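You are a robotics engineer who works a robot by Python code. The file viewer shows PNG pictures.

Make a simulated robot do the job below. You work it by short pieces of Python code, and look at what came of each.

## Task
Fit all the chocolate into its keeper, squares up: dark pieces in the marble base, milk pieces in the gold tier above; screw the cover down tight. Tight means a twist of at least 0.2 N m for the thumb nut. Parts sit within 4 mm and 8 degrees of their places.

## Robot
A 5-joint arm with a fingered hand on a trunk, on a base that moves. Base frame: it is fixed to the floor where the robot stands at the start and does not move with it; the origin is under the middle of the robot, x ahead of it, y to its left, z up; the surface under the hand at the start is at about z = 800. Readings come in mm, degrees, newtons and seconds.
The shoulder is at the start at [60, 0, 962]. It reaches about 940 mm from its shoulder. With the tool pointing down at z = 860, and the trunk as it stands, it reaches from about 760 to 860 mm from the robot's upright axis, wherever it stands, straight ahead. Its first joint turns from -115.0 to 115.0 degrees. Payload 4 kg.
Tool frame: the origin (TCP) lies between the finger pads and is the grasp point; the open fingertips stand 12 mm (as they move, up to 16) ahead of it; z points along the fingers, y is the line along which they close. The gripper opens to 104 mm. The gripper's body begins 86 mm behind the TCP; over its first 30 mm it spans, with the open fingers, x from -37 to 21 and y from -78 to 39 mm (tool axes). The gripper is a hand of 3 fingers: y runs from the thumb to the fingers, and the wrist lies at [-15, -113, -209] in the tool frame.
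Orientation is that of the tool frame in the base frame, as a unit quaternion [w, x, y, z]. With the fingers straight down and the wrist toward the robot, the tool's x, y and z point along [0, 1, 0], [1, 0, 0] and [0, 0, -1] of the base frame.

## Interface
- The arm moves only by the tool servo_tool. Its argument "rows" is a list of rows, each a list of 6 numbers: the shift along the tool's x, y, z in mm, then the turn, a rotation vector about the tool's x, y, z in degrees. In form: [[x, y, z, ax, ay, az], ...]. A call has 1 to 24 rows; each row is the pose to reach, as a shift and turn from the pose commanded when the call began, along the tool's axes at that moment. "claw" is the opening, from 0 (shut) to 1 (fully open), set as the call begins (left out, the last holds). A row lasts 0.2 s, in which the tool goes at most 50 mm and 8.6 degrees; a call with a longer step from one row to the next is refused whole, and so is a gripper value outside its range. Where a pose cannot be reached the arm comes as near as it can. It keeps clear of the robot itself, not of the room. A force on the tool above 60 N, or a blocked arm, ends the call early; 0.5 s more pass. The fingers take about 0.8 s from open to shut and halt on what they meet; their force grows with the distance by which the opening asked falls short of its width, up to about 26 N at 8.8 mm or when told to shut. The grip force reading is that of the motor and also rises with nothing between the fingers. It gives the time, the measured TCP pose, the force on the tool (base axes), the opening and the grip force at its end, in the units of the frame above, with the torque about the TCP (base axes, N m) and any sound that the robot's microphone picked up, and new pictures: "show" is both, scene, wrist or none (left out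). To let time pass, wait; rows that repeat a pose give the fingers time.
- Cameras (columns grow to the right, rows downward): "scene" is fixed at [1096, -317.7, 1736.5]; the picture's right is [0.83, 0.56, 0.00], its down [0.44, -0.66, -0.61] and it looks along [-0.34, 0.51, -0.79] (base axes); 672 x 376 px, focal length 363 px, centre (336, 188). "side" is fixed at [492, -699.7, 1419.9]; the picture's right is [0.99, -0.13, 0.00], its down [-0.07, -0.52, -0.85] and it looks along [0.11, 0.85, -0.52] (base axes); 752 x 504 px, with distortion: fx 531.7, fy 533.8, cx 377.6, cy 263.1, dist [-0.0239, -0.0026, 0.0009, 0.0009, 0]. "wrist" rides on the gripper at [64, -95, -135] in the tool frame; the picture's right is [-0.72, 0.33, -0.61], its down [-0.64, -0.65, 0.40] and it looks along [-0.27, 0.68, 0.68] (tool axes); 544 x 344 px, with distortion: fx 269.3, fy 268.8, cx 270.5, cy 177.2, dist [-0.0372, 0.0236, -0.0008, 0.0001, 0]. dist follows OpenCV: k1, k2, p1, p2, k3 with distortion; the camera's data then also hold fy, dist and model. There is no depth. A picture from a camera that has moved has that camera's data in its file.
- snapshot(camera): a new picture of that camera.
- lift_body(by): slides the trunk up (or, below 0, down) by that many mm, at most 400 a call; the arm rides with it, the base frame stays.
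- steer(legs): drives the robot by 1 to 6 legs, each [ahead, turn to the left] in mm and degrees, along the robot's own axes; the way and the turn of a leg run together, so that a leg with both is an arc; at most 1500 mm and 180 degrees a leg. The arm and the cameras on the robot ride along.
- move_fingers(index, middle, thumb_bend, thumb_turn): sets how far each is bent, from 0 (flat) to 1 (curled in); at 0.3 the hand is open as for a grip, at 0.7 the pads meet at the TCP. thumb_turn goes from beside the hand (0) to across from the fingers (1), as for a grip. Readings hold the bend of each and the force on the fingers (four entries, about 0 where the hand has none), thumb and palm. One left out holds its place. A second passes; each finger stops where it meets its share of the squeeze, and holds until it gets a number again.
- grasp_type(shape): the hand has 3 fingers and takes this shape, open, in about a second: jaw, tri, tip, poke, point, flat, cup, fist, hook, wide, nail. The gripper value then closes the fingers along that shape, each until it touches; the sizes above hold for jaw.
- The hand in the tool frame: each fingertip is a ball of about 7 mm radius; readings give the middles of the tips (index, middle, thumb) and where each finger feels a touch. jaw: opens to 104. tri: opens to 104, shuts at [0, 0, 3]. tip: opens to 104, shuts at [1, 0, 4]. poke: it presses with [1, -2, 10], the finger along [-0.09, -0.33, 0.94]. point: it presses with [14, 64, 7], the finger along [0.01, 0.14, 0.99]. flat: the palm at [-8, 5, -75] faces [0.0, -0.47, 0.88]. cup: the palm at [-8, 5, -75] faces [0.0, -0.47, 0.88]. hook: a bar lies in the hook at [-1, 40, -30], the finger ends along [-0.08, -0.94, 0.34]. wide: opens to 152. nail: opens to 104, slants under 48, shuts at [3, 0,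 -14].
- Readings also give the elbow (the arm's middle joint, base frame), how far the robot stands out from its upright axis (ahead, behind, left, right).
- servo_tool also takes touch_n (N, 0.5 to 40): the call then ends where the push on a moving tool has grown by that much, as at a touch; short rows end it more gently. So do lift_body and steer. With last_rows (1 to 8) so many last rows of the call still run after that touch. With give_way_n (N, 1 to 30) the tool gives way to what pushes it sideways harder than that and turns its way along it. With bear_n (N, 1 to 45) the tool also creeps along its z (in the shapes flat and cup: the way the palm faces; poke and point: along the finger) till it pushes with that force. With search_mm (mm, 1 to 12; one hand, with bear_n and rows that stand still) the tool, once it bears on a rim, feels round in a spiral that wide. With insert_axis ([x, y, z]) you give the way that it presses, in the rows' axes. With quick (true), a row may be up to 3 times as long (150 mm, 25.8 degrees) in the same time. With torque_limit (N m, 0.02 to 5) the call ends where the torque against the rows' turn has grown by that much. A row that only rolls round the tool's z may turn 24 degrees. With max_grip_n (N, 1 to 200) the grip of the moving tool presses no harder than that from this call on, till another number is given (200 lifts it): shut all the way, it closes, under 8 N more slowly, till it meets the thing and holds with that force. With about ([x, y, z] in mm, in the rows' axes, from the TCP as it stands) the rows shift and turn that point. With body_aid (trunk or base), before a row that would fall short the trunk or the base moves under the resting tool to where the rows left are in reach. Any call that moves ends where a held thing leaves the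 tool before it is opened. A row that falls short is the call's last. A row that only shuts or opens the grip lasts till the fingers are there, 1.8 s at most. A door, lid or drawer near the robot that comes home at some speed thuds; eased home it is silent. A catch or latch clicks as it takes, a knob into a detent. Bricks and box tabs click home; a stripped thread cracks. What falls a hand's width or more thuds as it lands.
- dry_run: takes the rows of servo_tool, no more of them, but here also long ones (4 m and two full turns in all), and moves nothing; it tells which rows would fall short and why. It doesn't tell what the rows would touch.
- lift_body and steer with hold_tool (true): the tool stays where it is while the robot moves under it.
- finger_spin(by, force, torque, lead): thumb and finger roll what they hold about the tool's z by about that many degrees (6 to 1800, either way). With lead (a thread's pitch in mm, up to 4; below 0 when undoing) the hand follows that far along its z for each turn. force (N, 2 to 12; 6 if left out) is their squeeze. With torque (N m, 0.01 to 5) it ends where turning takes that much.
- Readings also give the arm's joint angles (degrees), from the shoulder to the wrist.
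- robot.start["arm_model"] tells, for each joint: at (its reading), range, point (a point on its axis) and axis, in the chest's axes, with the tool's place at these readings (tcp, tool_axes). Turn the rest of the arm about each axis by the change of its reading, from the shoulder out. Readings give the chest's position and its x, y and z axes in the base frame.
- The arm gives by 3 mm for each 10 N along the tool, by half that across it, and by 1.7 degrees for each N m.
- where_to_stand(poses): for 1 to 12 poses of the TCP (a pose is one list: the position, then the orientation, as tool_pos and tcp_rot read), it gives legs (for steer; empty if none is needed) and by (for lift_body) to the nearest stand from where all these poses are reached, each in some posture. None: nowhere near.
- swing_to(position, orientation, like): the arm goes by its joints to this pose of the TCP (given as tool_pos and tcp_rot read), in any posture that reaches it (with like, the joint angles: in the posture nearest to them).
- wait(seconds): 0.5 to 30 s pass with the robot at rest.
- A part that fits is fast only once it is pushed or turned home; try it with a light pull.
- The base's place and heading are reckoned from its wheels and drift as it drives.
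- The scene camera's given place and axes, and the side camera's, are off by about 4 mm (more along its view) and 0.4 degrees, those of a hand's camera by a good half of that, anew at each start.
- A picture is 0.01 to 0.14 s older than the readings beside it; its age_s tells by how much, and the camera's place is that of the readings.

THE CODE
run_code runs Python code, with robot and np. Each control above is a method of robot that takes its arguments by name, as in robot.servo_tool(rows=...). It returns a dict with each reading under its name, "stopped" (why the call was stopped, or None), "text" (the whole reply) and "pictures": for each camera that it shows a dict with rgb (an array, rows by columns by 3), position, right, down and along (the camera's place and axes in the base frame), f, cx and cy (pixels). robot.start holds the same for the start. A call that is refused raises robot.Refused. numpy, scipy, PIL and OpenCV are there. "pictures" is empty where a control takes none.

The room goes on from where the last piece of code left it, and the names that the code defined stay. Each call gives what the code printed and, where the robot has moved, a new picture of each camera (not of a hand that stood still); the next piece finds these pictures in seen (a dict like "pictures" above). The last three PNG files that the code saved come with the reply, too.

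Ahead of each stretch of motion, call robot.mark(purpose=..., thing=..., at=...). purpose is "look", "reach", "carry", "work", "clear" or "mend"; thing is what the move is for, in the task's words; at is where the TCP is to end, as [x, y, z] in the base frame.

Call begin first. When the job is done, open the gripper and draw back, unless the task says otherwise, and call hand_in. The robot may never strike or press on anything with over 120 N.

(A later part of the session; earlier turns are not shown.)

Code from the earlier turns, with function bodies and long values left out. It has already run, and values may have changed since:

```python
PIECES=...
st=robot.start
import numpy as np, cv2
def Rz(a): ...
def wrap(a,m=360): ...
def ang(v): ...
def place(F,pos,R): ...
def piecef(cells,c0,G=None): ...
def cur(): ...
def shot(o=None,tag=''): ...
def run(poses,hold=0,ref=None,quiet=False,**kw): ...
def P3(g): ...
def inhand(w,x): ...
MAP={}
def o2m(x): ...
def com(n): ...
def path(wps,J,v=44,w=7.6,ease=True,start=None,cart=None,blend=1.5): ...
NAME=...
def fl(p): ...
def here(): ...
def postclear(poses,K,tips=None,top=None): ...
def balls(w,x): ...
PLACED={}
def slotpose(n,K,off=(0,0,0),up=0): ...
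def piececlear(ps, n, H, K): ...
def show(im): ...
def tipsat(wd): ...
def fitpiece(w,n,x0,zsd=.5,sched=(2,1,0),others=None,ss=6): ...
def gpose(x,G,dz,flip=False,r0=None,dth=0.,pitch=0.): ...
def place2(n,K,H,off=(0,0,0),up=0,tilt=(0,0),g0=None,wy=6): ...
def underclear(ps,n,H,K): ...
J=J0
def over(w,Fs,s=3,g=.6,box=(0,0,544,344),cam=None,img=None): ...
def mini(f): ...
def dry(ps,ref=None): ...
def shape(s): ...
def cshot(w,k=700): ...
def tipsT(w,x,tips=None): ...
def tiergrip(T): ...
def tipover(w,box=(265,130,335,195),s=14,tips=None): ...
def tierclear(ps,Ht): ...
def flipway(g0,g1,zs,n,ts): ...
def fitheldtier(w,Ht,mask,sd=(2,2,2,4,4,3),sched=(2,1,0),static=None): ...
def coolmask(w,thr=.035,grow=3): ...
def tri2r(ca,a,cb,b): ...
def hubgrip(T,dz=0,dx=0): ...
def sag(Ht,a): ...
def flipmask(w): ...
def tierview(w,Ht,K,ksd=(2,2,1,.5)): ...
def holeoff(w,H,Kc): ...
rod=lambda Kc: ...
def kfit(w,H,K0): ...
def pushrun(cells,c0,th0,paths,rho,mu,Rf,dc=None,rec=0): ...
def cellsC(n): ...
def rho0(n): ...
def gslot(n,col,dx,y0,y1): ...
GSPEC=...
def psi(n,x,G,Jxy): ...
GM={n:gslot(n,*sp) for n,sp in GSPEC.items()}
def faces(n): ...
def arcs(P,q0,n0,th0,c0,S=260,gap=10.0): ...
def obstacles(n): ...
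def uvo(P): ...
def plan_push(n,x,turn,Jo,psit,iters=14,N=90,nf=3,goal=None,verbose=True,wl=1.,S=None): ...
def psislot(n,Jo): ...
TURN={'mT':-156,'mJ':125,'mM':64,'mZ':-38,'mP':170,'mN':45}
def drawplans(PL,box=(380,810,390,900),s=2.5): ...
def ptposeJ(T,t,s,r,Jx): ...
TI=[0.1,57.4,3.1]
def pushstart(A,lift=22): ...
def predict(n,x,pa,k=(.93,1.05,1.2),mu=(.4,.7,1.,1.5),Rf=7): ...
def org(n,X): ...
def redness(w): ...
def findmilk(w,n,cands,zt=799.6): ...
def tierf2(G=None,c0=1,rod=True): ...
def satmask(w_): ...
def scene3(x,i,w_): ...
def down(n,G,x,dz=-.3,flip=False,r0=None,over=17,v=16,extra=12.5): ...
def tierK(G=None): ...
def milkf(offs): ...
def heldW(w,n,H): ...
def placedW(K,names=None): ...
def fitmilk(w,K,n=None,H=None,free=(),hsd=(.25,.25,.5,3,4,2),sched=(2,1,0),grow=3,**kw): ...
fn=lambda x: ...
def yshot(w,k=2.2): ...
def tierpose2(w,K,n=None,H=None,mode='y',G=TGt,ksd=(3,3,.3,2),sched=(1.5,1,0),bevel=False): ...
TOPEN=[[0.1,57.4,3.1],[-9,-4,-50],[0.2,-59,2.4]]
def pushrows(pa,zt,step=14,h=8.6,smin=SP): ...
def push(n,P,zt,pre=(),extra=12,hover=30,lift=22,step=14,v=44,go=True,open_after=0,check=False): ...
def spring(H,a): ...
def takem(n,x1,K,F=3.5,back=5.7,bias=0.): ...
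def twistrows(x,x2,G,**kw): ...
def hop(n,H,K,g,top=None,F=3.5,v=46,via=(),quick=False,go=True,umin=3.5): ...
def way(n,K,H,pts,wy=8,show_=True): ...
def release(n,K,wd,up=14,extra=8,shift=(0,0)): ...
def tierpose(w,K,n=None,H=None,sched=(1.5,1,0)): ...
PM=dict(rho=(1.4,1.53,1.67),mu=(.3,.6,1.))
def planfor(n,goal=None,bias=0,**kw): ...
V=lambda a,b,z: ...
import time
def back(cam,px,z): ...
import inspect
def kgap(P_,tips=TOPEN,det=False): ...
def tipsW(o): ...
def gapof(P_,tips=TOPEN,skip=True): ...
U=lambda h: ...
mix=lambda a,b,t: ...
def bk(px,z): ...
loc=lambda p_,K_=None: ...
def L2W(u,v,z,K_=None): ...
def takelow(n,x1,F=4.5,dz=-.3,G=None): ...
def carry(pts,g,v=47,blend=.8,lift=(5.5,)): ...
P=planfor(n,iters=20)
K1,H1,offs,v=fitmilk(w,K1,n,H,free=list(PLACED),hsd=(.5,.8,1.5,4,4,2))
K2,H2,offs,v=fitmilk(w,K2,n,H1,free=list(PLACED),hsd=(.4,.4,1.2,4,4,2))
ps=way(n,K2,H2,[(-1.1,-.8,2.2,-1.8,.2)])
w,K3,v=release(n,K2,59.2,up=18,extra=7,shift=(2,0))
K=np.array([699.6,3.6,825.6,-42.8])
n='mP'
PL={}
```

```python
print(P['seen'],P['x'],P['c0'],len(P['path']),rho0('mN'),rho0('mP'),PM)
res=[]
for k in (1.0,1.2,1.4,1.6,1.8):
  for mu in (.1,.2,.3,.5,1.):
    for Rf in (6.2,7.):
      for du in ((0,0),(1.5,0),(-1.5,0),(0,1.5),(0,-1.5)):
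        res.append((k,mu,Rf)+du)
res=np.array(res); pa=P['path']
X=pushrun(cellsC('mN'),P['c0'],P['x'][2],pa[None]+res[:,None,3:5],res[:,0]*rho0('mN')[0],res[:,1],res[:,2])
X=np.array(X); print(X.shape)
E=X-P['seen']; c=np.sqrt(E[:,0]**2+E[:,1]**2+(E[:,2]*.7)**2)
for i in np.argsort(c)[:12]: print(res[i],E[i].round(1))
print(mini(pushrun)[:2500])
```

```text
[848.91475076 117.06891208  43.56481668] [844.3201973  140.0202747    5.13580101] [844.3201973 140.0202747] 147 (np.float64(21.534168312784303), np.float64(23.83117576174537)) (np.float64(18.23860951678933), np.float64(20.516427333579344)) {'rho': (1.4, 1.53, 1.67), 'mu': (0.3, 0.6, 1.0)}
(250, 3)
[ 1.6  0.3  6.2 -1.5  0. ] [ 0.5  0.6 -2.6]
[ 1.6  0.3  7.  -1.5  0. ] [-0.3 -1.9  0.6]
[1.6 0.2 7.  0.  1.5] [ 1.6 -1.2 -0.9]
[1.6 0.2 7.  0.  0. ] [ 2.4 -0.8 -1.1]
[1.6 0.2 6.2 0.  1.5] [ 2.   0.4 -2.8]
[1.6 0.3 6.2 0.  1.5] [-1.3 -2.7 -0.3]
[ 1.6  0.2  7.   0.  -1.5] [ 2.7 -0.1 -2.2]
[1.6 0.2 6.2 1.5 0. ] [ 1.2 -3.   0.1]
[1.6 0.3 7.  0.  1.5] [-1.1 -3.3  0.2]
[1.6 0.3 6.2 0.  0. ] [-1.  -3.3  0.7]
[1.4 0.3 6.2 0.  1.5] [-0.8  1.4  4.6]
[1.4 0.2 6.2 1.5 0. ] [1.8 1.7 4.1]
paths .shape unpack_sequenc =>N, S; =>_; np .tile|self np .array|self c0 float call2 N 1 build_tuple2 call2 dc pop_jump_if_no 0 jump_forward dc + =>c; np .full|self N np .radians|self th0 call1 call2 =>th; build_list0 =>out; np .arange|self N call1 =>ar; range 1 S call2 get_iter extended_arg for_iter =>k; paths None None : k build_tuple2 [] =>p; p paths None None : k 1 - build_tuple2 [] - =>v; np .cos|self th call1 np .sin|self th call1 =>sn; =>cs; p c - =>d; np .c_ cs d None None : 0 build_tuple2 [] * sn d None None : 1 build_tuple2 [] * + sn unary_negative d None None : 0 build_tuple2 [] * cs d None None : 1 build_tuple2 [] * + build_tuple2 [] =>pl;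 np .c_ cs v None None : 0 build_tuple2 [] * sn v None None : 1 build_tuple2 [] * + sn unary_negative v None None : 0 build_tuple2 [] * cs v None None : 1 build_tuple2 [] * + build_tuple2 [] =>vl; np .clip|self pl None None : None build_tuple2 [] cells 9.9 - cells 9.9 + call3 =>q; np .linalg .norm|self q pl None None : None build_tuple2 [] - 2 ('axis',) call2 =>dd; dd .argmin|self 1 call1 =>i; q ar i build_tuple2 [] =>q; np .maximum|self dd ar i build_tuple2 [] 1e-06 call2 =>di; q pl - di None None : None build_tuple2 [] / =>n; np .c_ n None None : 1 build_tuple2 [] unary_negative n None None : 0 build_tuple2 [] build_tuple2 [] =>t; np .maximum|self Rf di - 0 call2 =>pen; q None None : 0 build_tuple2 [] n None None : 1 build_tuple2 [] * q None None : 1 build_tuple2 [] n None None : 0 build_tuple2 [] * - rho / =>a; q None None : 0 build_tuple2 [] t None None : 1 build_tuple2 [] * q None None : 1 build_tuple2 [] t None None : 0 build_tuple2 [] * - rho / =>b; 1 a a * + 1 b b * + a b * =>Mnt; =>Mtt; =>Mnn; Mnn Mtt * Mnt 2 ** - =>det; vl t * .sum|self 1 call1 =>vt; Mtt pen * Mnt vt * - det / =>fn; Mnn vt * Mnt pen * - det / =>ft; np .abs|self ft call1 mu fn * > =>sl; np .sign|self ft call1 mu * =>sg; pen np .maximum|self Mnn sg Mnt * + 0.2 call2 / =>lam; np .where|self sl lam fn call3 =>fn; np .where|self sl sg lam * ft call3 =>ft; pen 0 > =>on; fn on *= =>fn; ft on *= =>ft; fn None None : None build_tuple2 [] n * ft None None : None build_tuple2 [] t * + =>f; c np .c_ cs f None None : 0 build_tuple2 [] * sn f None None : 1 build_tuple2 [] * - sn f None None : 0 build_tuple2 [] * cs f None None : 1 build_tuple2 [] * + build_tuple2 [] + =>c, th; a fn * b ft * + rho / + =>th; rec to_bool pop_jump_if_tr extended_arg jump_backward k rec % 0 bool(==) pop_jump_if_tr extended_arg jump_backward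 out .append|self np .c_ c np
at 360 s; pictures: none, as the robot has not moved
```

```python
PM={'rho':(1.45,1.58,1.7),'mu':(.15,.25,.45)}
for t in (170,-190):
    TURN[n]=t; t0=time.time(); PL[t]=planfor(n,iters=24,N=80,nf=2); print(time.time()-t0)
show(np.hstack([drawplans({n:PL[t]},box=(400,700,640,920),s=2.2) for t in PL]))
```

```text
turn 173
mP face [ 24. -18.] cost 5.72 err [-16   4  11  -3  -2   1 -21 -16 -20] clear 16 P [ -6.5 -24.4   1.6   1.8   1.1 189.9] end uv [478. 813.]
mP face [-16.  22.] cost 38.36 err [-68 -60 -32 -66 -45  -2 -48 -14 -21] clear -5 P [ -0.2 -18.2   0.8   1.2   1.4 200.4] end uv [604. 774.]
7.5842366218566895
turn -187
mP face [24.  2.] cost 5.64 err [  7 -17 -17   0  -1   2  17  14  17] clear 24 P [  7.5  -0.1  -1.6  -1.3  -1.8 197.8] end uv [465. 810.]
mP face [-16. -18.] cost 62.67 err [86 59 52 64 64 63 73 79 79] clear -2 P [  6.4  30.4  -1.9  -1.   -1.8 142.4] end uv [588. 865.]
8.051541805267334
at 360 s; pictures: p1167.png
```

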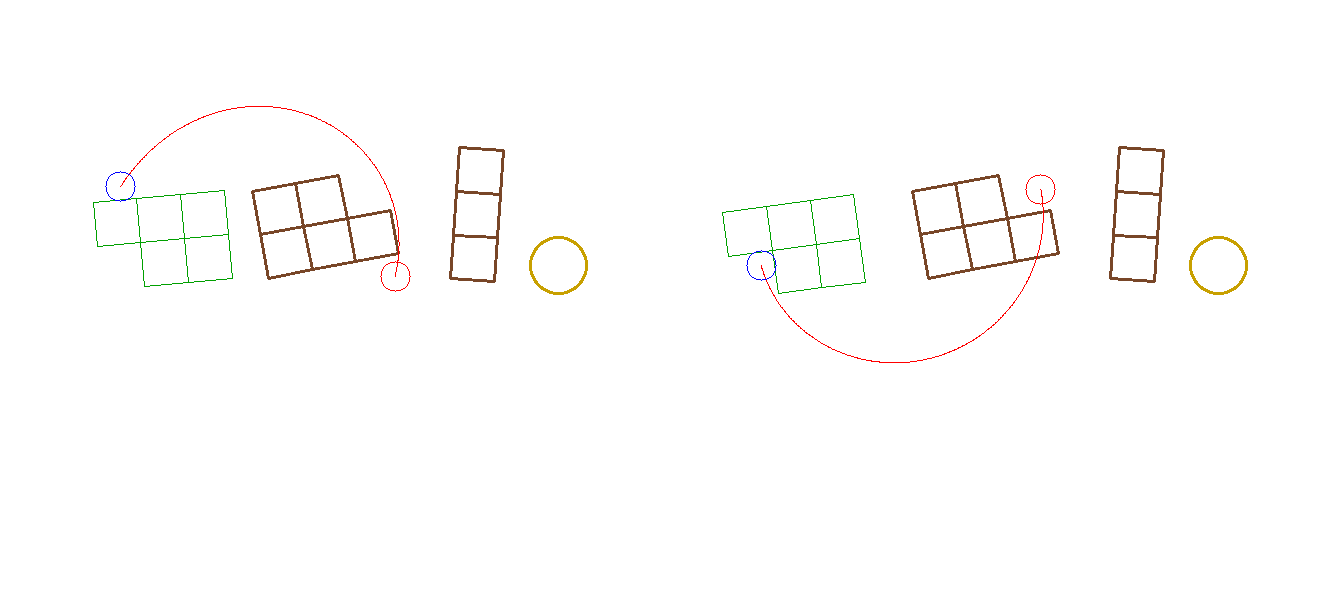

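```python
TURN[n]=-190; P=PL[-190]; zt=799.7; Fs=piecef(PIECES[n]['cells'],1)
def push_a(n,P,zt,pre,frac=.68,step=15):
    gs=pushrows(P['path'],zt,step=step); A=gs[0]; U=lambda h:(A[0]+[0,0,h],A[1],A[2])
    ps0=path(list(pre)+[U(30),U(17)],J,v=44,blend=.35); print(len(ps0),[int(gapof(q)) for q in ps0],postclear(ps0,K,TOPEN,top=20),dry(ps0+[P3(q) for q in gs[:4]])[:22],dry(ps0[-2:]+[P3(q) for q in gs])[:22] if False else '')
    assert min(gapof(q) for q in ps0)>4 and min(gapof(P3(q)) for q in gs)>3
    robot.mark(purpose='reach',thing=NAME[n],at=fl(A[0]))
    o=run(ps0,claw=1.0); assert not o['stopped']; w=shot(o,'beside '+n)
    xo,_=findmilk(w,n,[np.r_[P['x'][:2],zt,P['x'][2]]],zt); d=np.r_[xo[:2]-P['x'][:2],0]; print('off plan',d.round(1),round(xo[3]-P['x'][2],1))
    assert np.linalg.norm(d)<6 and abs(xo[3]-P['x'][2])<3
    k=int(len(gs)*frac); robot.mark(purpose='work',thing=NAME[n],at=fl(gs[-1][0]+d))
    o=run([P3((A[0]+d+[0,0,3],A[1],A[2]))]+[P3((q[0]+d,q[1],q[2])) for q in gs[:k+1]]); w=shot(o,'mid push '+n)
    tip=(cur()[0]+cur()[1]@TI)[:2]; pa=P['path']+d[:2]; i=np.argmin(np.linalg.norm(pa-tip,axis=1))
    pr=np.array([(r_*rho0(n)[0],m) for r_ in (1.3,1.45,1.58,1.7,1.85) for m in (.15,.3,.6)])
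    X=np.array(pushrun(cellsC(n),xo[:2]+(Rz(xo[3])@com(n))[:2],xo[3],np.repeat(pa[None,:i+1],len(pr),0),pr[:,0],pr[:,1],np.full(len(pr),6.7)))
    return w,xo,pa,i,pr,X
p,s,r=here()
w,xo,pa,i,pr,X=push_a(n,P,zt,[(L2W(22,5,884),s+1,r)])
print(X.round(1))
x1,v=findmilk(w,n,[org(n,q) for q in X],zt)
show(over(w,[(place(Fs,x1[:3],Rz(x1[3])),(0,255,0))],2))
```

```text
pitch [9. 9. 9. 9. 9. 9. 9. 9. 9. 9. 9. 9. 9. 9. 9. 9.]
9 [20, 27, 23, 19, 43, 55, 43, 47, 31] (38.8, 'pose', 1, 'part', 1) every row is in reach
 
t=362.1 at [944.9 156.9 836.7] rd-cmd [array([0.5, 0. , 0. ]), array([-1. , -0.6, -0.4])] [-0.05 -0.02 -0.08] F [-1.1, 0.7, 1.4] w 97.1 grip 0.1
silhouette 0.81 [940.2 199.7 799.7 -33.1]
mP fit [939.63 199.22 799.49 -33.13] sd [0.1  0.04 0.18 0.08] rms 1.6
off plan [ 0.9 -2.   0. ] -0.0
t=365.1 at [837.  153.3 819.6] rd-cmd [array([-1.4, -0.1, -0.6]), array([ 1.1,  0.6, -0.2])] [ 0.02 -0.01 -0.11] F [-0.9, -1.2, 0.2] w 97.1 grip 0.1
[[ 918.9  199.8 -169. ]
 [ 912.3  200.6 -181. ]
 [ 900.3  200.1 -182.9]
 [ 903.5  205.2 -171.6]
 [ 896.7  204.5 -171.1]
 [ 895.7  204.9 -169.1]
 [ 892.9  207.9 -159.1]
 [ 892.8  208.  -158.8]
 [ 892.9  208.2 -158.4]
 [ 890.   210.7 -148.5]
 [ 890.3  210.6 -148.3]
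 [ 890.1  210.7 -148.2]
 [ 885.   213.4 -132.7]
 [ 885.9  212.9 -136.5]
 [ 885.9  213.  -136.4]]
silhouette 0.20 [ 912.4  219.5  799.7 -165.1]
mP fit [ 910.3   219.32  799.5  -166.23] sd [0.29 0.21 0.35 0.25] rms 2.2
at 365 s; pictures: scene, wrist, side, p1168.png
```

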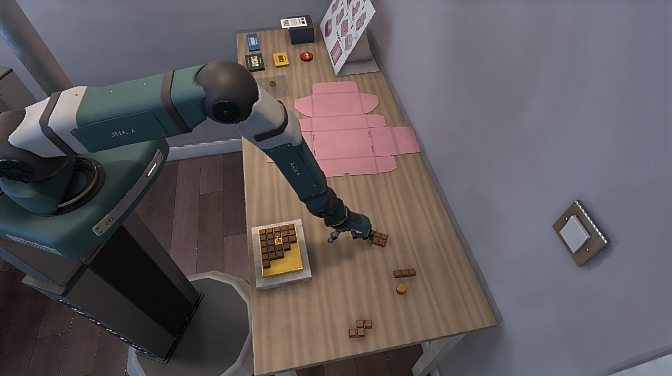

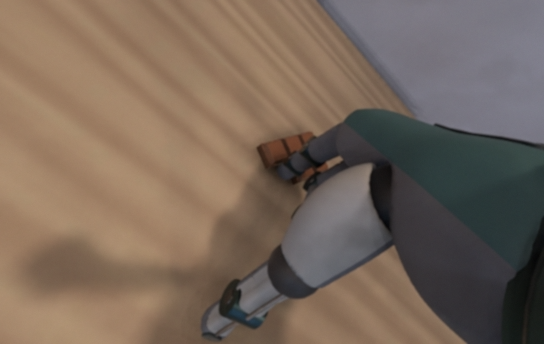

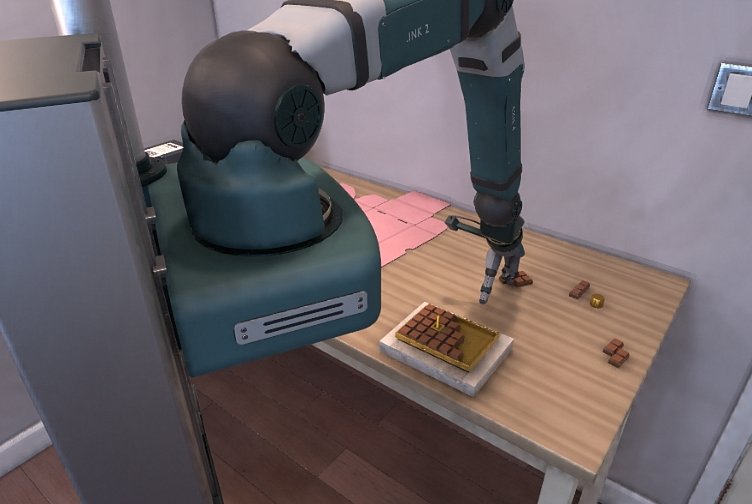

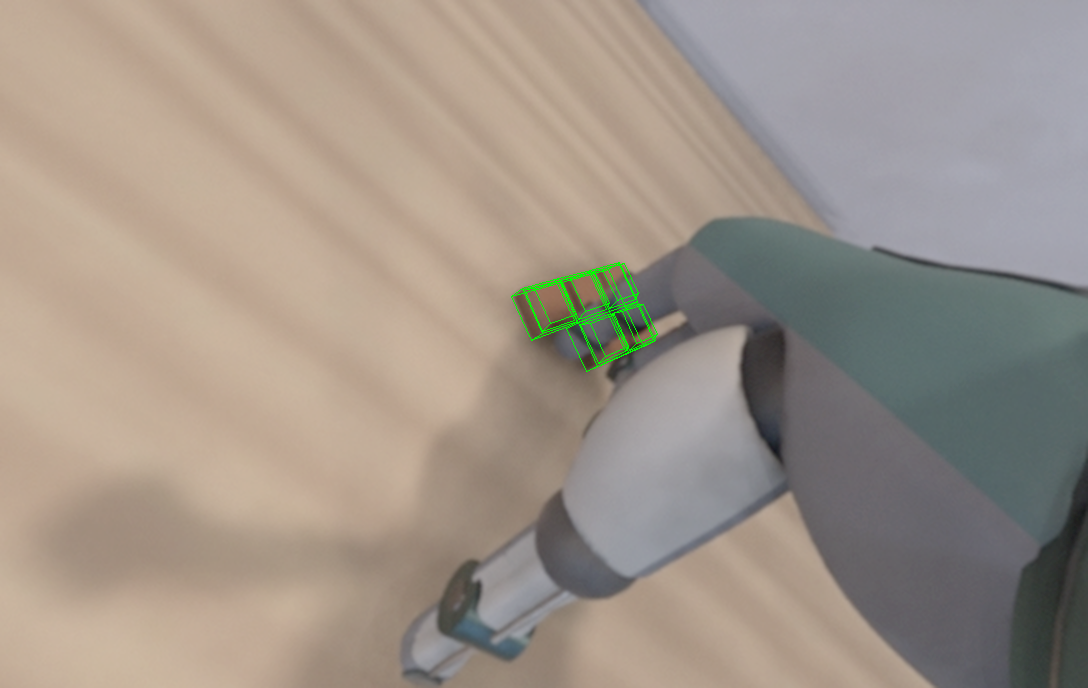

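```python
c1=x1[:2]+(Rz(x1[3])@com(n))[:2]; tip=(cur()[0]+cur()[1]@TI)[:2]
print('tip on piece',(Rz(-x1[3])[:2,:2]@(tip-x1[:2])).round(1))
pr=np.array([(r_*rho0(n)[0],m) for r_ in np.arange(1.35,1.7,.025) for m in (.15,.25,.4,.7)])
X=np.array(pushrun(cellsC(n),xo[:2]+(Rz(xo[3])@com(n))[:2],xo[3],np.repeat(pa[None,:i+1],len(pr),0),pr[:,0],pr[:,1],np.full(len(pr),6.7)))
E=X-np.r_[c1,x1[3]]; c=np.sqrt(E[:,0]**2+E[:,1]**2+(E[:,2]*.7)**2)
for k in np.argsort(c)[:6]: print((pr[k]/[rho0(n)[0],1]).round(2),E[k].round(1))
def rest(n,c1,th,tip,h0,target,pr,Rf=6.7):
    best=[]
    for dh in (-20,-10,0,10,20):
      for kap in (-2.6,-2.2,-1.8,-1.4,-1.):
        s_=np.arange(0,110,.5); hd=np.radians(h0+dh+kap*s_*.5); q=tip+np.cumsum(np.c_[np.cos(hd),np.sin(hd)]*.5,0); q=np.vstack([tip,q])
        for L in range(36,110,4):
            pass
        best.append((dh,kap,q))
    out=[]
    for L in range(40,100,2):
        Q=np.array([b[2][:2*L+1] for b in best]); A=np.repeat(Q,len(pr),0); R_=np.tile(pr,(len(Q),1))
        X=np.array(pushrun(cellsC(n),c1,th,A,R_[:,0],R_[:,1],np.full(len(A),Rf))).reshape(len(Q),len(pr),3)
        for b,Xs,q in zip(best,X,Q):
            e=np.array([wrap(psi(n,org(n,x_)[[0,1,3]],GM[n],J[:2])[0]-target) for x_ in Xs]); out.append((np.sqrt((e**2).mean())+L*.02,b[0],b[1],L,e,q,Xs))
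    out.sort(key=lambda t:t[0]); return out
h0=ang(pa[i+2]-pa[i-2]); pr=np.array([(r_*rho0(n)[0],m) for r_ in (1.44,1.5,1.56) for m in (.25,.6)])
t0=time.time(); out=rest(n,c1,x1[3],tip,h0,psislot(n,J[:2])+4,pr); print(time.time()-t0)
for o_ in out[:6]: print(round(o_[0],2),o_[1:4],o_[4].round(0),uvo(o_[6][2][:2]).round())
```

```text
tip on piece [38.6 17.8]
[1.52 0.15] [-0.8 -1.1  1.3]
[1.5  0.15] [ 1.7 -1.5 -1.2]
[1.5  0.25] [-1.8 -2.  -0.3]
[1.5 0.7] [-2.1 -1.5  1.2]
[1.5 0.4] [-2.1 -1.7  0.8]
[1.47 0.7 ] [-1.8 -2.2 -1. ]
0.8540573120117188
2.45 (10, -1.8, 50) [-0. -2.  1. -0.  2.  1.] [479. 794.]
2.48 (20, -2.6, 50) [ 0. -2.  1. -0.  3.  1.] [480. 794.]
2.56 (0, -1.0, 52) [-1. -3. -0. -1.  1.  0.] [478. 796.]
2.57 (0, -1.8, 48) [-2. -1. -0.  1.  2.  3.] [476. 798.]
2.63 (0, -1.4, 50) [-2. -3. -1. -1.  1.  1.] [477. 797.]
2.65 (0, -1.0, 50) [ 0. -1.  1.  0.  3.  2.] [478. 795.]
at 365 s; pictures: none, as the robot has not moved
```

```python
o_=out[4]; q=o_[5]; Xs=o_[6]
def push_b(n,q,Xs,zt,extra=12,hover=30):
    gs=pushrows(q,zt,step=14)[1:]; Xm=Xs.mean(0); x=org(n,Xm); g,wd,ph=gpose(x,GM[n],hover)
    away=np.r_[q[-1]-q[-6],0]; away=-away/np.linalg.norm(away); se=gs[-1][1]; E=(gs[-1][0]+away*2+[0,0,12],se,0)
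    ps1=path([(E[0]+[0,0,14],se-2,0),g],J,v=34,start=P3(E),blend=.6); ps=[P3(t) for t in gs]+[P3(E)]
    print([int(gapof(t,tipsat(wd+extra))) for t in ps1],dry(ps+ps1)[:22])
    o=run(ps); assert not o['stopped']
    robot.mark(purpose='reach',thing=NAME[n],at=fl(g[0]-[0,0,hover]))
    o=run(ps1,claw=(wd+extra)/104); w=shot(o,'over '+n)
    x1,v=findmilk(w,n,[org(n,X) for X in Xs],zt); MAP[n]=o2m(x1[[0,1,3]])
    print('twist left',wrap(psislot(n,J[:2])-psi(n,x1[[0,1,3]],GM[n],J[:2])[0]),'lean',gpose(x1,GM[n],0)[2],gpose(slotpose(n,K),GM[n],0)[2],uvo(x1[:2]))
    return w,x1,v
w,x1,v=push_b(n,q,Xs,zt)
show(over(w,[(place(Fs,x1[:3],Rz(x1[3])),(0,255,0))],2))
```

```text
pitch [9. 9. 9. 9. 9. 9.]
[36, 36, 33, 32, 31] every row is in reach

t=368.8 at [827.5 195.9 832.6] rd-cmd [array([-0.8, -1.2,  1. ]), array([-0.5, -0.7,  1.7])] [-0.06 -0.04  0.12] F [-1.2, 0.5, 0.3] w 97.1 grip 0.1
t=370.4 at [901.8 224.9 842.2] rd-cmd [array([-0.9, -0.3, -1.1]), array([1.2, 1. , 0.9])] [ 0.08 -0.04 -0.01] F [0.4, 0.8, -0.4] w 56.1 grip 0.0
silhouette 0.79 [ 916.7  229.1  799.7 -210.2]
mP fit [ 915.93  228.02  800.56 -210.54] sd [0.09 0.06 0.13 0.08] rms 1.5
twist left -6.51109918874522 lean -10.672877345123114 -6.305919522486425 [494.92287637 809.08976415]
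at 370 s; pictures: scene, wrist, side, p1169.png
```

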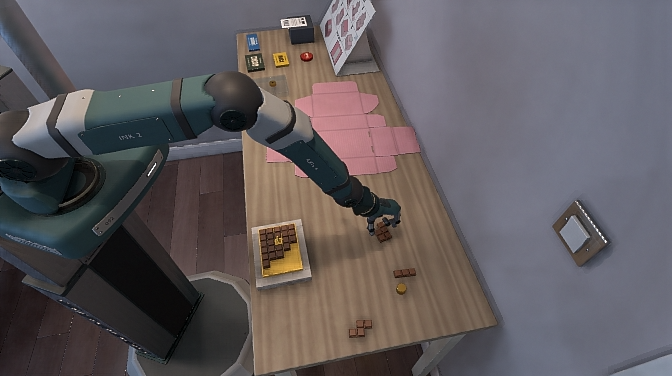

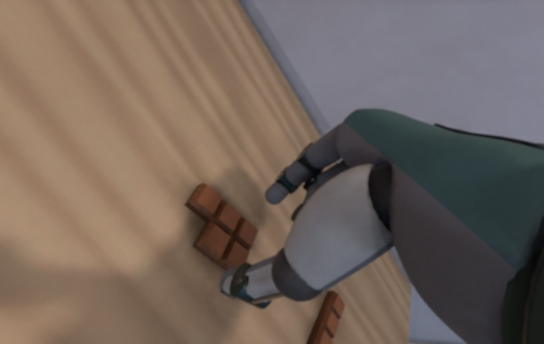

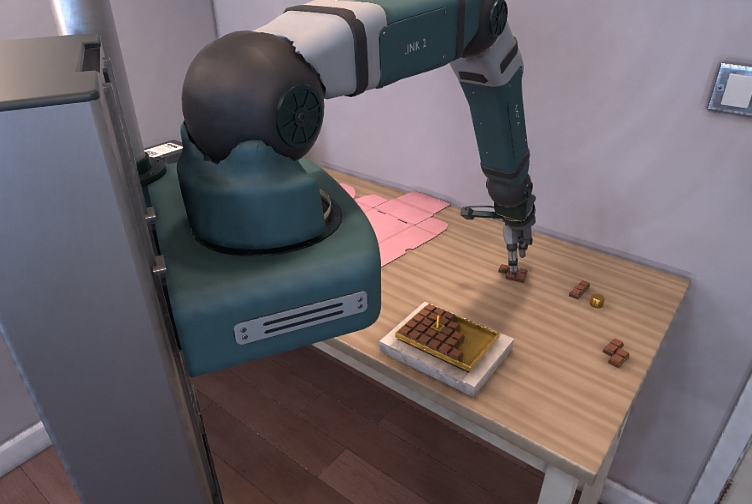

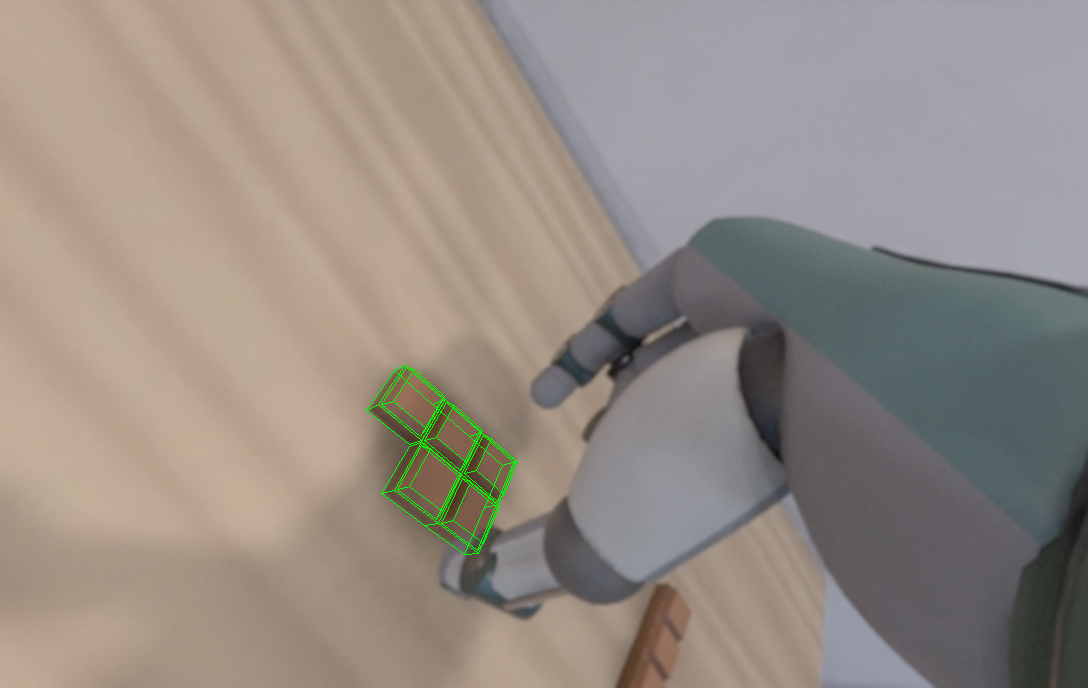

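```python
x1[2]=799.9
w,x3,v,H=takelow(n,x1)
show(over(w,[(place(Fs,x3[:3],Rz(x3[3])),(0,255,0))],5,box=(170,130,340,320)))
g,e=place2(n,K,H,off=(4,0,0),up=18); p,s,r=here(); a=loc(p); b=loc(g[0]); print(a,b,e)
ps=carry([(a[0]+2,a[1]-15,834),(b[0],165,858),(b[0],b[1]+40,866)],g,lift=(1.2,6))
print(len(ps),[fl(loc(p_)) for p_,_ in ps]); print(underclear(ps[2:],n,H,K),piececlear(ps,n,H,K),postclear(ps,K,top=20),[round(kgap(q,tipsat(40)),1) for q in ps])
```

```text
t=371.5 at [909.3 220.4 812.6] rd-cmd [array([0. , 0.3, 1.9]), array([-0.7,  0.5,  1.3])] [ 0.07  0.02 -0.1 ] F [-0.1, 0.5, 2.1] w 51.6 grip 0.2
['touch: [[2.8, 36.2, 11.1], -, -]']
mP fit [ 915.74  228.28  800.45 -210.62] sd [0.08 0.07 0.1  0.08] rms 1.4
tilt -10.7 balls on piece [array([ 0.7, 43.9,  8.8]), array([  0.2, -22.9,   8.1])] want ((1.0, 36.4), (1.0, -15.6))
tips z [810.3 809.7] [-0.1, 0.5, 2.1]
shift [ 0.6 -0.1  0. ]
t=372.8 at [909.2 220.5 813. ] rd-cmd [array([-0. ,  0.3,  1.4]), array([-0.6,  0.4,  0.7])] [ 0.03  0.01 -0.04] F [0.6, 0.2, 2.8] w 35.7 grip 4.5
['mean force: [0.56, 0.82, 3.02]', 'touch: [[0.5, 21.5, 5.8], -, [0.8, -22.6, 5.9]]']
mP fit [ 915.15  227.35  800.5  -210.27] sd [0.07 0.07 0.09 0.09] rms 1.6
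balls on piece [array([ 1.7, 34.8,  9.8]), array([  0.6, -14.9,   8.8])] [4.6, 0.0, 0.1, 0.1, 4.3, 0.0]
tips z [811.3 810.4] [0.6, 0.2, 2.8]
[  6.4139686  301.61002294 812.97121476] [ 43.16773411  31.04523442 862.62719282] [0.55 4.04 0.08]
10 [[6.4, 301.6, 814.2], [6.4, 301.6, 819.0], [9.3, 285.2, 832.0], [20.3, 245.1, 842.2], [31.9, 204.6, 850.2], [40.8, 163.3, 857.2], [43.2, 120.8, 861.8], [43.2, 78.1, 864.7], [43.2, 46.0, 863.9], [43.2, 31.0, 862.6]]
(4.0, 7.0) (22.9, 9.0) (45.1, 'pose', 9, 'part', 1) [np.float64(136.4), np.float64(139.7), np.float64(138.2), np.float64(121.5), np.float64(92.6), np.float64(59.2), np.float64(29.9), np.float64(8.1), np.float64(7.2), np.float64(5.9)]
at 373 s; pictures: scene, wrist, side, p1170.png
```

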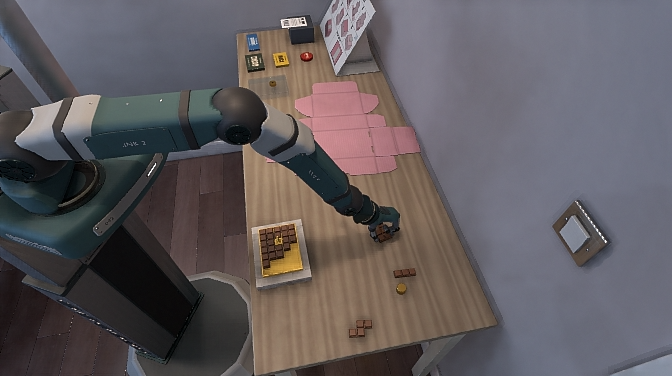

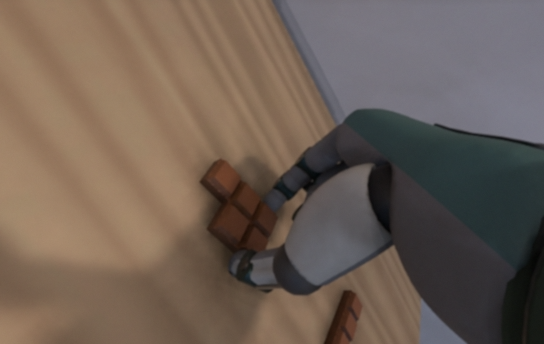

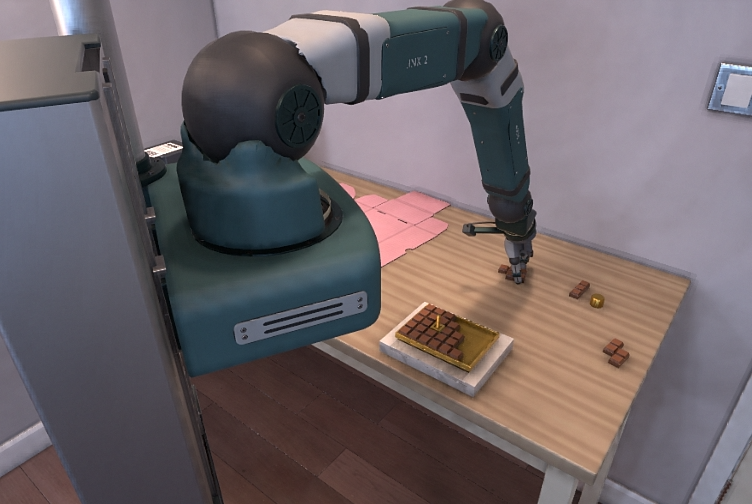

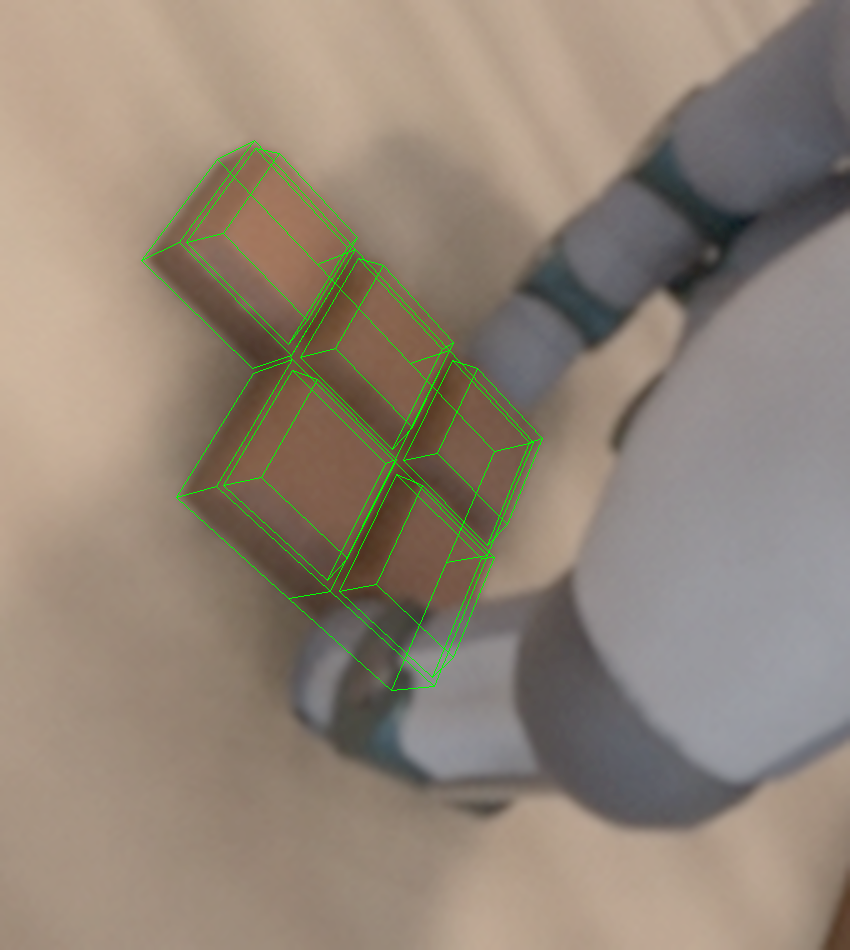

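```python
g,e=place2(n,K,H,off=(4,0,0),up=18.5); b=loc(g[0])
ps=carry([(a[0]+2,a[1]-15,833),(b[0],165,858),(b[0],b[1]+40,867)],g,lift=(5.5,),v=48)
uc=underclear(ps[1:],n,H,K); pc=piececlear(ps,n,H,K); hc=postclear(ps,K,top=20); print(len(ps),uc,pc,hc); assert uc[0]>4 and pc[0]>4 and hc[0]>4
robot.mark(purpose='carry',thing=NAME[n],at=fl(g[0]-[0,0,16]))
o=run(ps,claw=0,max_grip_n=4.5); MAP.pop(n,None); w=shot(o,'over slot mP')
```

```text
9 (4.5, 7.0) (23.1, 8.0) (45.2, 'pose', 8, 'part', 1)
STOP: stopped in row 4: the held thing left the tool; the commanded pose is now the measured one
t=374.0 at [890.  188.5 834.2] rd-cmd [array([137.1, 191.4, -28.8]), array([138. , 191.5, -29. ])] [-2.38 -2.33 10.49] F [0.1, 0.1, 0.3] w 16.1 grip 0.0
['stopped in row 4: the held thing left the tool; the commanded pose is now the measured one']
at 374 s; pictures: scene, wrist, side
```

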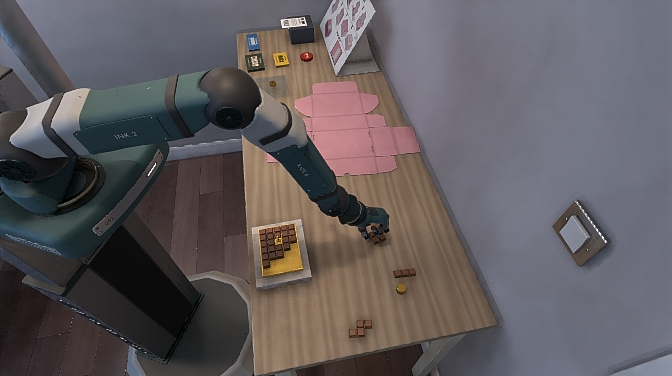

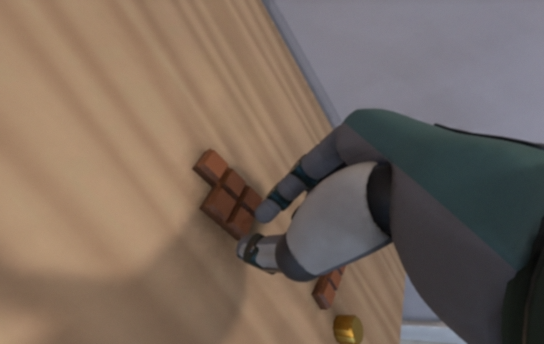

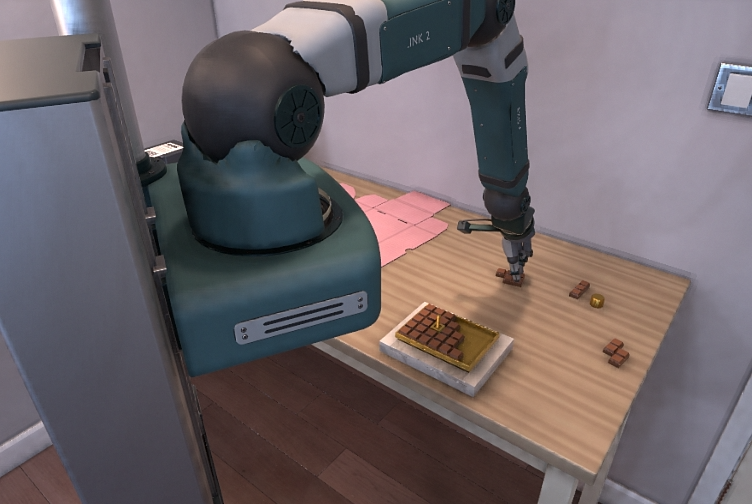

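```python
K1,vt=tierpose(w,K,n,H); K1,H1,offs,v=fitmilk(w,K1,n,H,free=list(PLACED),hsd=(.5,.6,1.3,4,4,2))
show(over(w,[(heldW(w,n,H1),(0,255,0)),(placedW(K1),(0,200,255))],6,box=(100,120,310,320)))
```

```text
Traceback (most recent call last):
  File "code301", line 1, in <module>
    K1,vt=tierpose(w,K,n,H); K1,H1,offs,v=fitmilk(w,K1,n,H,free=list(PLACED),hsd=(.5,.6,1.3,4,4,2))
          ~~~~~~~~^^^^^^^^^
  File "code242", line 2, in tierpose
    def tierpose(w,K,n=None,H=None,sched=(1.5,1,0)): return _tp(w,np.r_[K[:2],825.3,K[3]],n,H,sched)
                                                            ~~~^^^^^^^^^^^^^^^^^^^^^^^^^^^^^^^^^^^^^
  File "code232", line 3, in tierpose
    with contextlib.redirect_stdout(io.StringIO()): a,v=tierpose2(w,K,n,H,'y',TG,sched=sched); b,_=tierpose2(w,K,n,H,'c',TG,sched=sched)
                                                        ~~~~~~~~~^^^^^^^^^^^^^^^^^^^^^^^^^^^^
  File "code231", line 8, in tierpose2
    v=View(fn,K,m,sig=.9,ss=4,near=3,margin=12,hp=5); x,sd=fit([v],K,[.3,.3,.4,.3],sched=sched,prior=(K,ksd)); print(mode,bevel,'tier',x.round(2),'moved (u,v)',(Rz(-K[3])@(x[:3]-K[:3])).round(2),'rms %.1f'%v.rms); return x,v
                                                           ~~~^^^^^^^^^^^^^^^^^^^^^^^^^^^^^^^^^^^^^^^^^^^^^^^
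ValueError: cannot reshape array of size 0 into shape (0,newaxis)
at 374 s; pictures: none, as the robot has not moved
```

```python
x1,v=findmilk(w,n,[x3+[dx,dy,0,da] for dx,dy in ((0,0),(-8,-8),(-14,-16)) for da in (-8,0,8)],800.4); MAP[n]=o2m(x1[[0,1,3]])
print('twist left',wrap(psislot(n,J[:2])-psi(n,x1[[0,1,3]],GM[n],J[:2])[0]),'lean',gpose(x1,GM[n],0)[2],gpose(slotpose(n,K),GM[n],0)[2],uvo(x1[:2]))
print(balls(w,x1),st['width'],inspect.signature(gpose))
show(over(w,[(place(Fs,x1[:3],Rz(x1[3])),(0,255,0))],5,box=(170,130,340,320)))
```

```text
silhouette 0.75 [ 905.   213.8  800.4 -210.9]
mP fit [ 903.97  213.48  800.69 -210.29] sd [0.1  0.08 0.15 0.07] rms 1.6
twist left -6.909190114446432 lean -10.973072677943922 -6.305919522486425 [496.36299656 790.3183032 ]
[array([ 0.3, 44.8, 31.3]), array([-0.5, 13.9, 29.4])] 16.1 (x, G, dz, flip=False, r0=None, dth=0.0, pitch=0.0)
at 374 s; pictures: p1171.png
```

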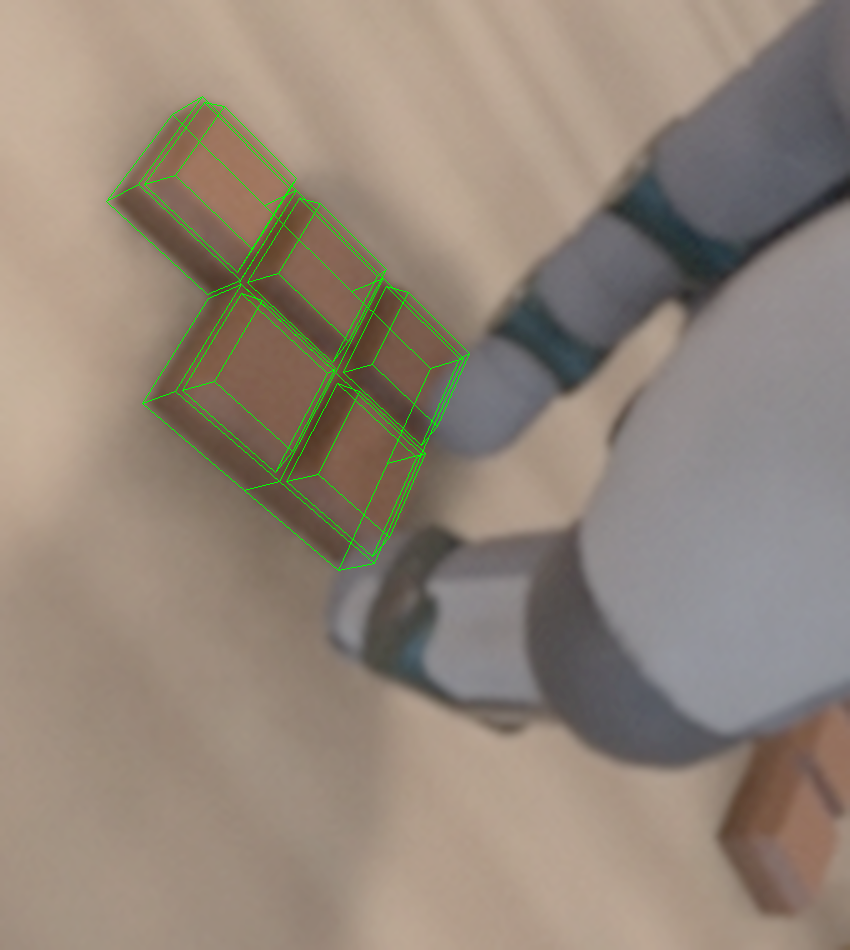

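```python
def down2(n,G,x,dz=-1.2,dth=-.4,extra=11,lead=True):
    g,wd,ph=gpose(x,G,dz,dth=dth); p,s,r=here(); U=lambda h:(g[0]+[0,0,h],g[1],g[2])
    far=np.linalg.norm((p-g[0])[:2])>2.5 and p[2]-g[0][2]>17
    ps=path(([U(min(p[2]-g[0][2],20))] if far else [])+[U(4)],J,v=14,ease=False,blend=.3)+[P3(U(1.3)),P3(g)]
    o=run(ps,**({'claw':(wd+extra)/104} if st['width']<wd+7 or st['width']>wd+16 else {})); w=shot(o,'around '+n)
    x2,v2=fitpiece(w,n,x,sched=(1,0)); print('tilt %.1f'%ph,'balls on piece',balls(w,x2),'want',G,'hand over piece %.1f'%(st['tool_pos'][2]-x2[2]),st['finger forces'],st['force'])
    return w,x2,v2
G=GM[n]; x1[2]=800.3
robot.mark(purpose='mend',thing=NAME[n],at=fl(gpose(x1,G,0)[0][0]))
w,x2,v=down2(n,G,x1,dz=-1.6)
```

```text
t=375.6 at [897.8 205.4 811.7] rd-cmd [array([ 0.6, -1.3,  0.9]), array([0.5, 0.5, 2.2])] [ 0.11 -0.13  0.02] F [-0.6, 0.0, 2.7] w 47.9 grip 0.1
['touch: [[3.0, 34.8, 11.5], -, [3.0, -37.5, 11.4]]']
mP fit [ 904.66  214.25  799.29 -210.36] sd [0.08 0.06 0.09 0.08] rms 1.4
tilt -11.1 balls on piece [array([-0.7, 44.1,  9. ]), array([  0.6, -21.7,   8.2])] want ((1.0, 36.4), (1.0, -15.6)) hand over piece 12.5 [0.6, 0.0, 0.0, 0.0, 1.3, 0.0] [-0.6, 0.0, 2.7]
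at 376 s; pictures: scene, wrist, side
```

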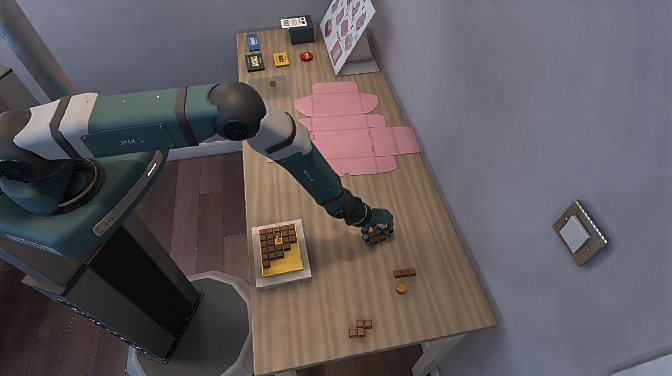

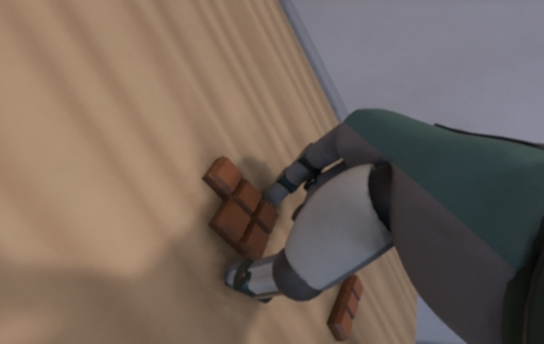

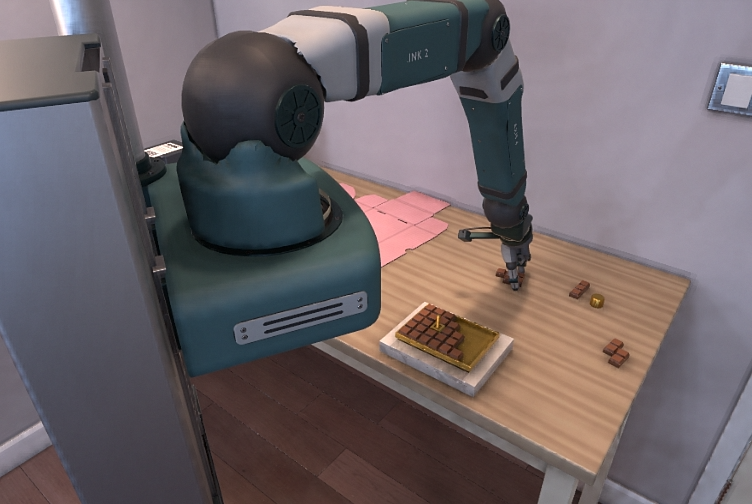

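```python
def grip2(n,x,F=4.5,dz=0.,shift=(0,0,0)):
    p,s,r=here(); P_=P3((p+np.array(shift)+[0,0,dz],s,r))
    o=run([P_,P_],claw=0.0,max_grip_n=F)
    for k in range(2):
        if o['finger_force']>F*.6: break
        o=run([cur()],claw=0.0,max_grip_n=F)
    w=shot(o,'grip '+n); x3,v3=fitpiece(w,n,x,sched=(1.2,1,0),zsd=.15)
    print('balls on piece',balls(w,x3),o['finger forces'],'hand over piece %.1f'%(st['tool_pos'][2]-x3[2]))
    return w,x3,v3,inhand(w,x3)+(com(n),)
w,x3,v,H=grip2(n,x2,dz=-1.2,shift=Rz(x2[3])@[.6,-.5,0])
show(over(w,[(place(Fs,x3[:3],Rz(x3[3])),(0,255,0))],5,box=(170,130,340,320)))
```

```text
t=376.5 at [898.  205.9 811.7] rd-cmd [array([ 0.6, -0.9,  2.1]), array([ 2. , -0.3,  4.1])] [ 0.06 -0.04 -0.  ] F [0.3, 0.9, 5.7] w 32.1 grip 2.4
['touch: [[1.9, 25.2, 11.3], -, [1.5, -27.1, 9.5]]']
t=377.2 at [898.2 205.9 812.1] rd-cmd [array([-0. , -0.3,  0.5]), array([1.3, 0.3, 2.6])] [ 0.04 -0.03  0.  ] F [0.1, 0.4, 4.7] w 32.2 grip 4.5
['mean force: [0.89, 0.37, 4.82]', 'touch: [[1.0, 20.8, 8.1], -, [0.0, -24.2, 7.1]]']
mP fit [ 903.24  211.96  799.46 -211.03] sd [0.07 0.06 0.08 0.08] rms 1.3
balls on piece [array([-1.2, 35.1,  9.1]), array([  0.3, -14.4,   8.8])] [7.8, 0.0, 0.0, 0.0, 6.0, 0.1] hand over piece 12.7
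at 377 s; pictures: scene, wrist, side, p1172.png
```

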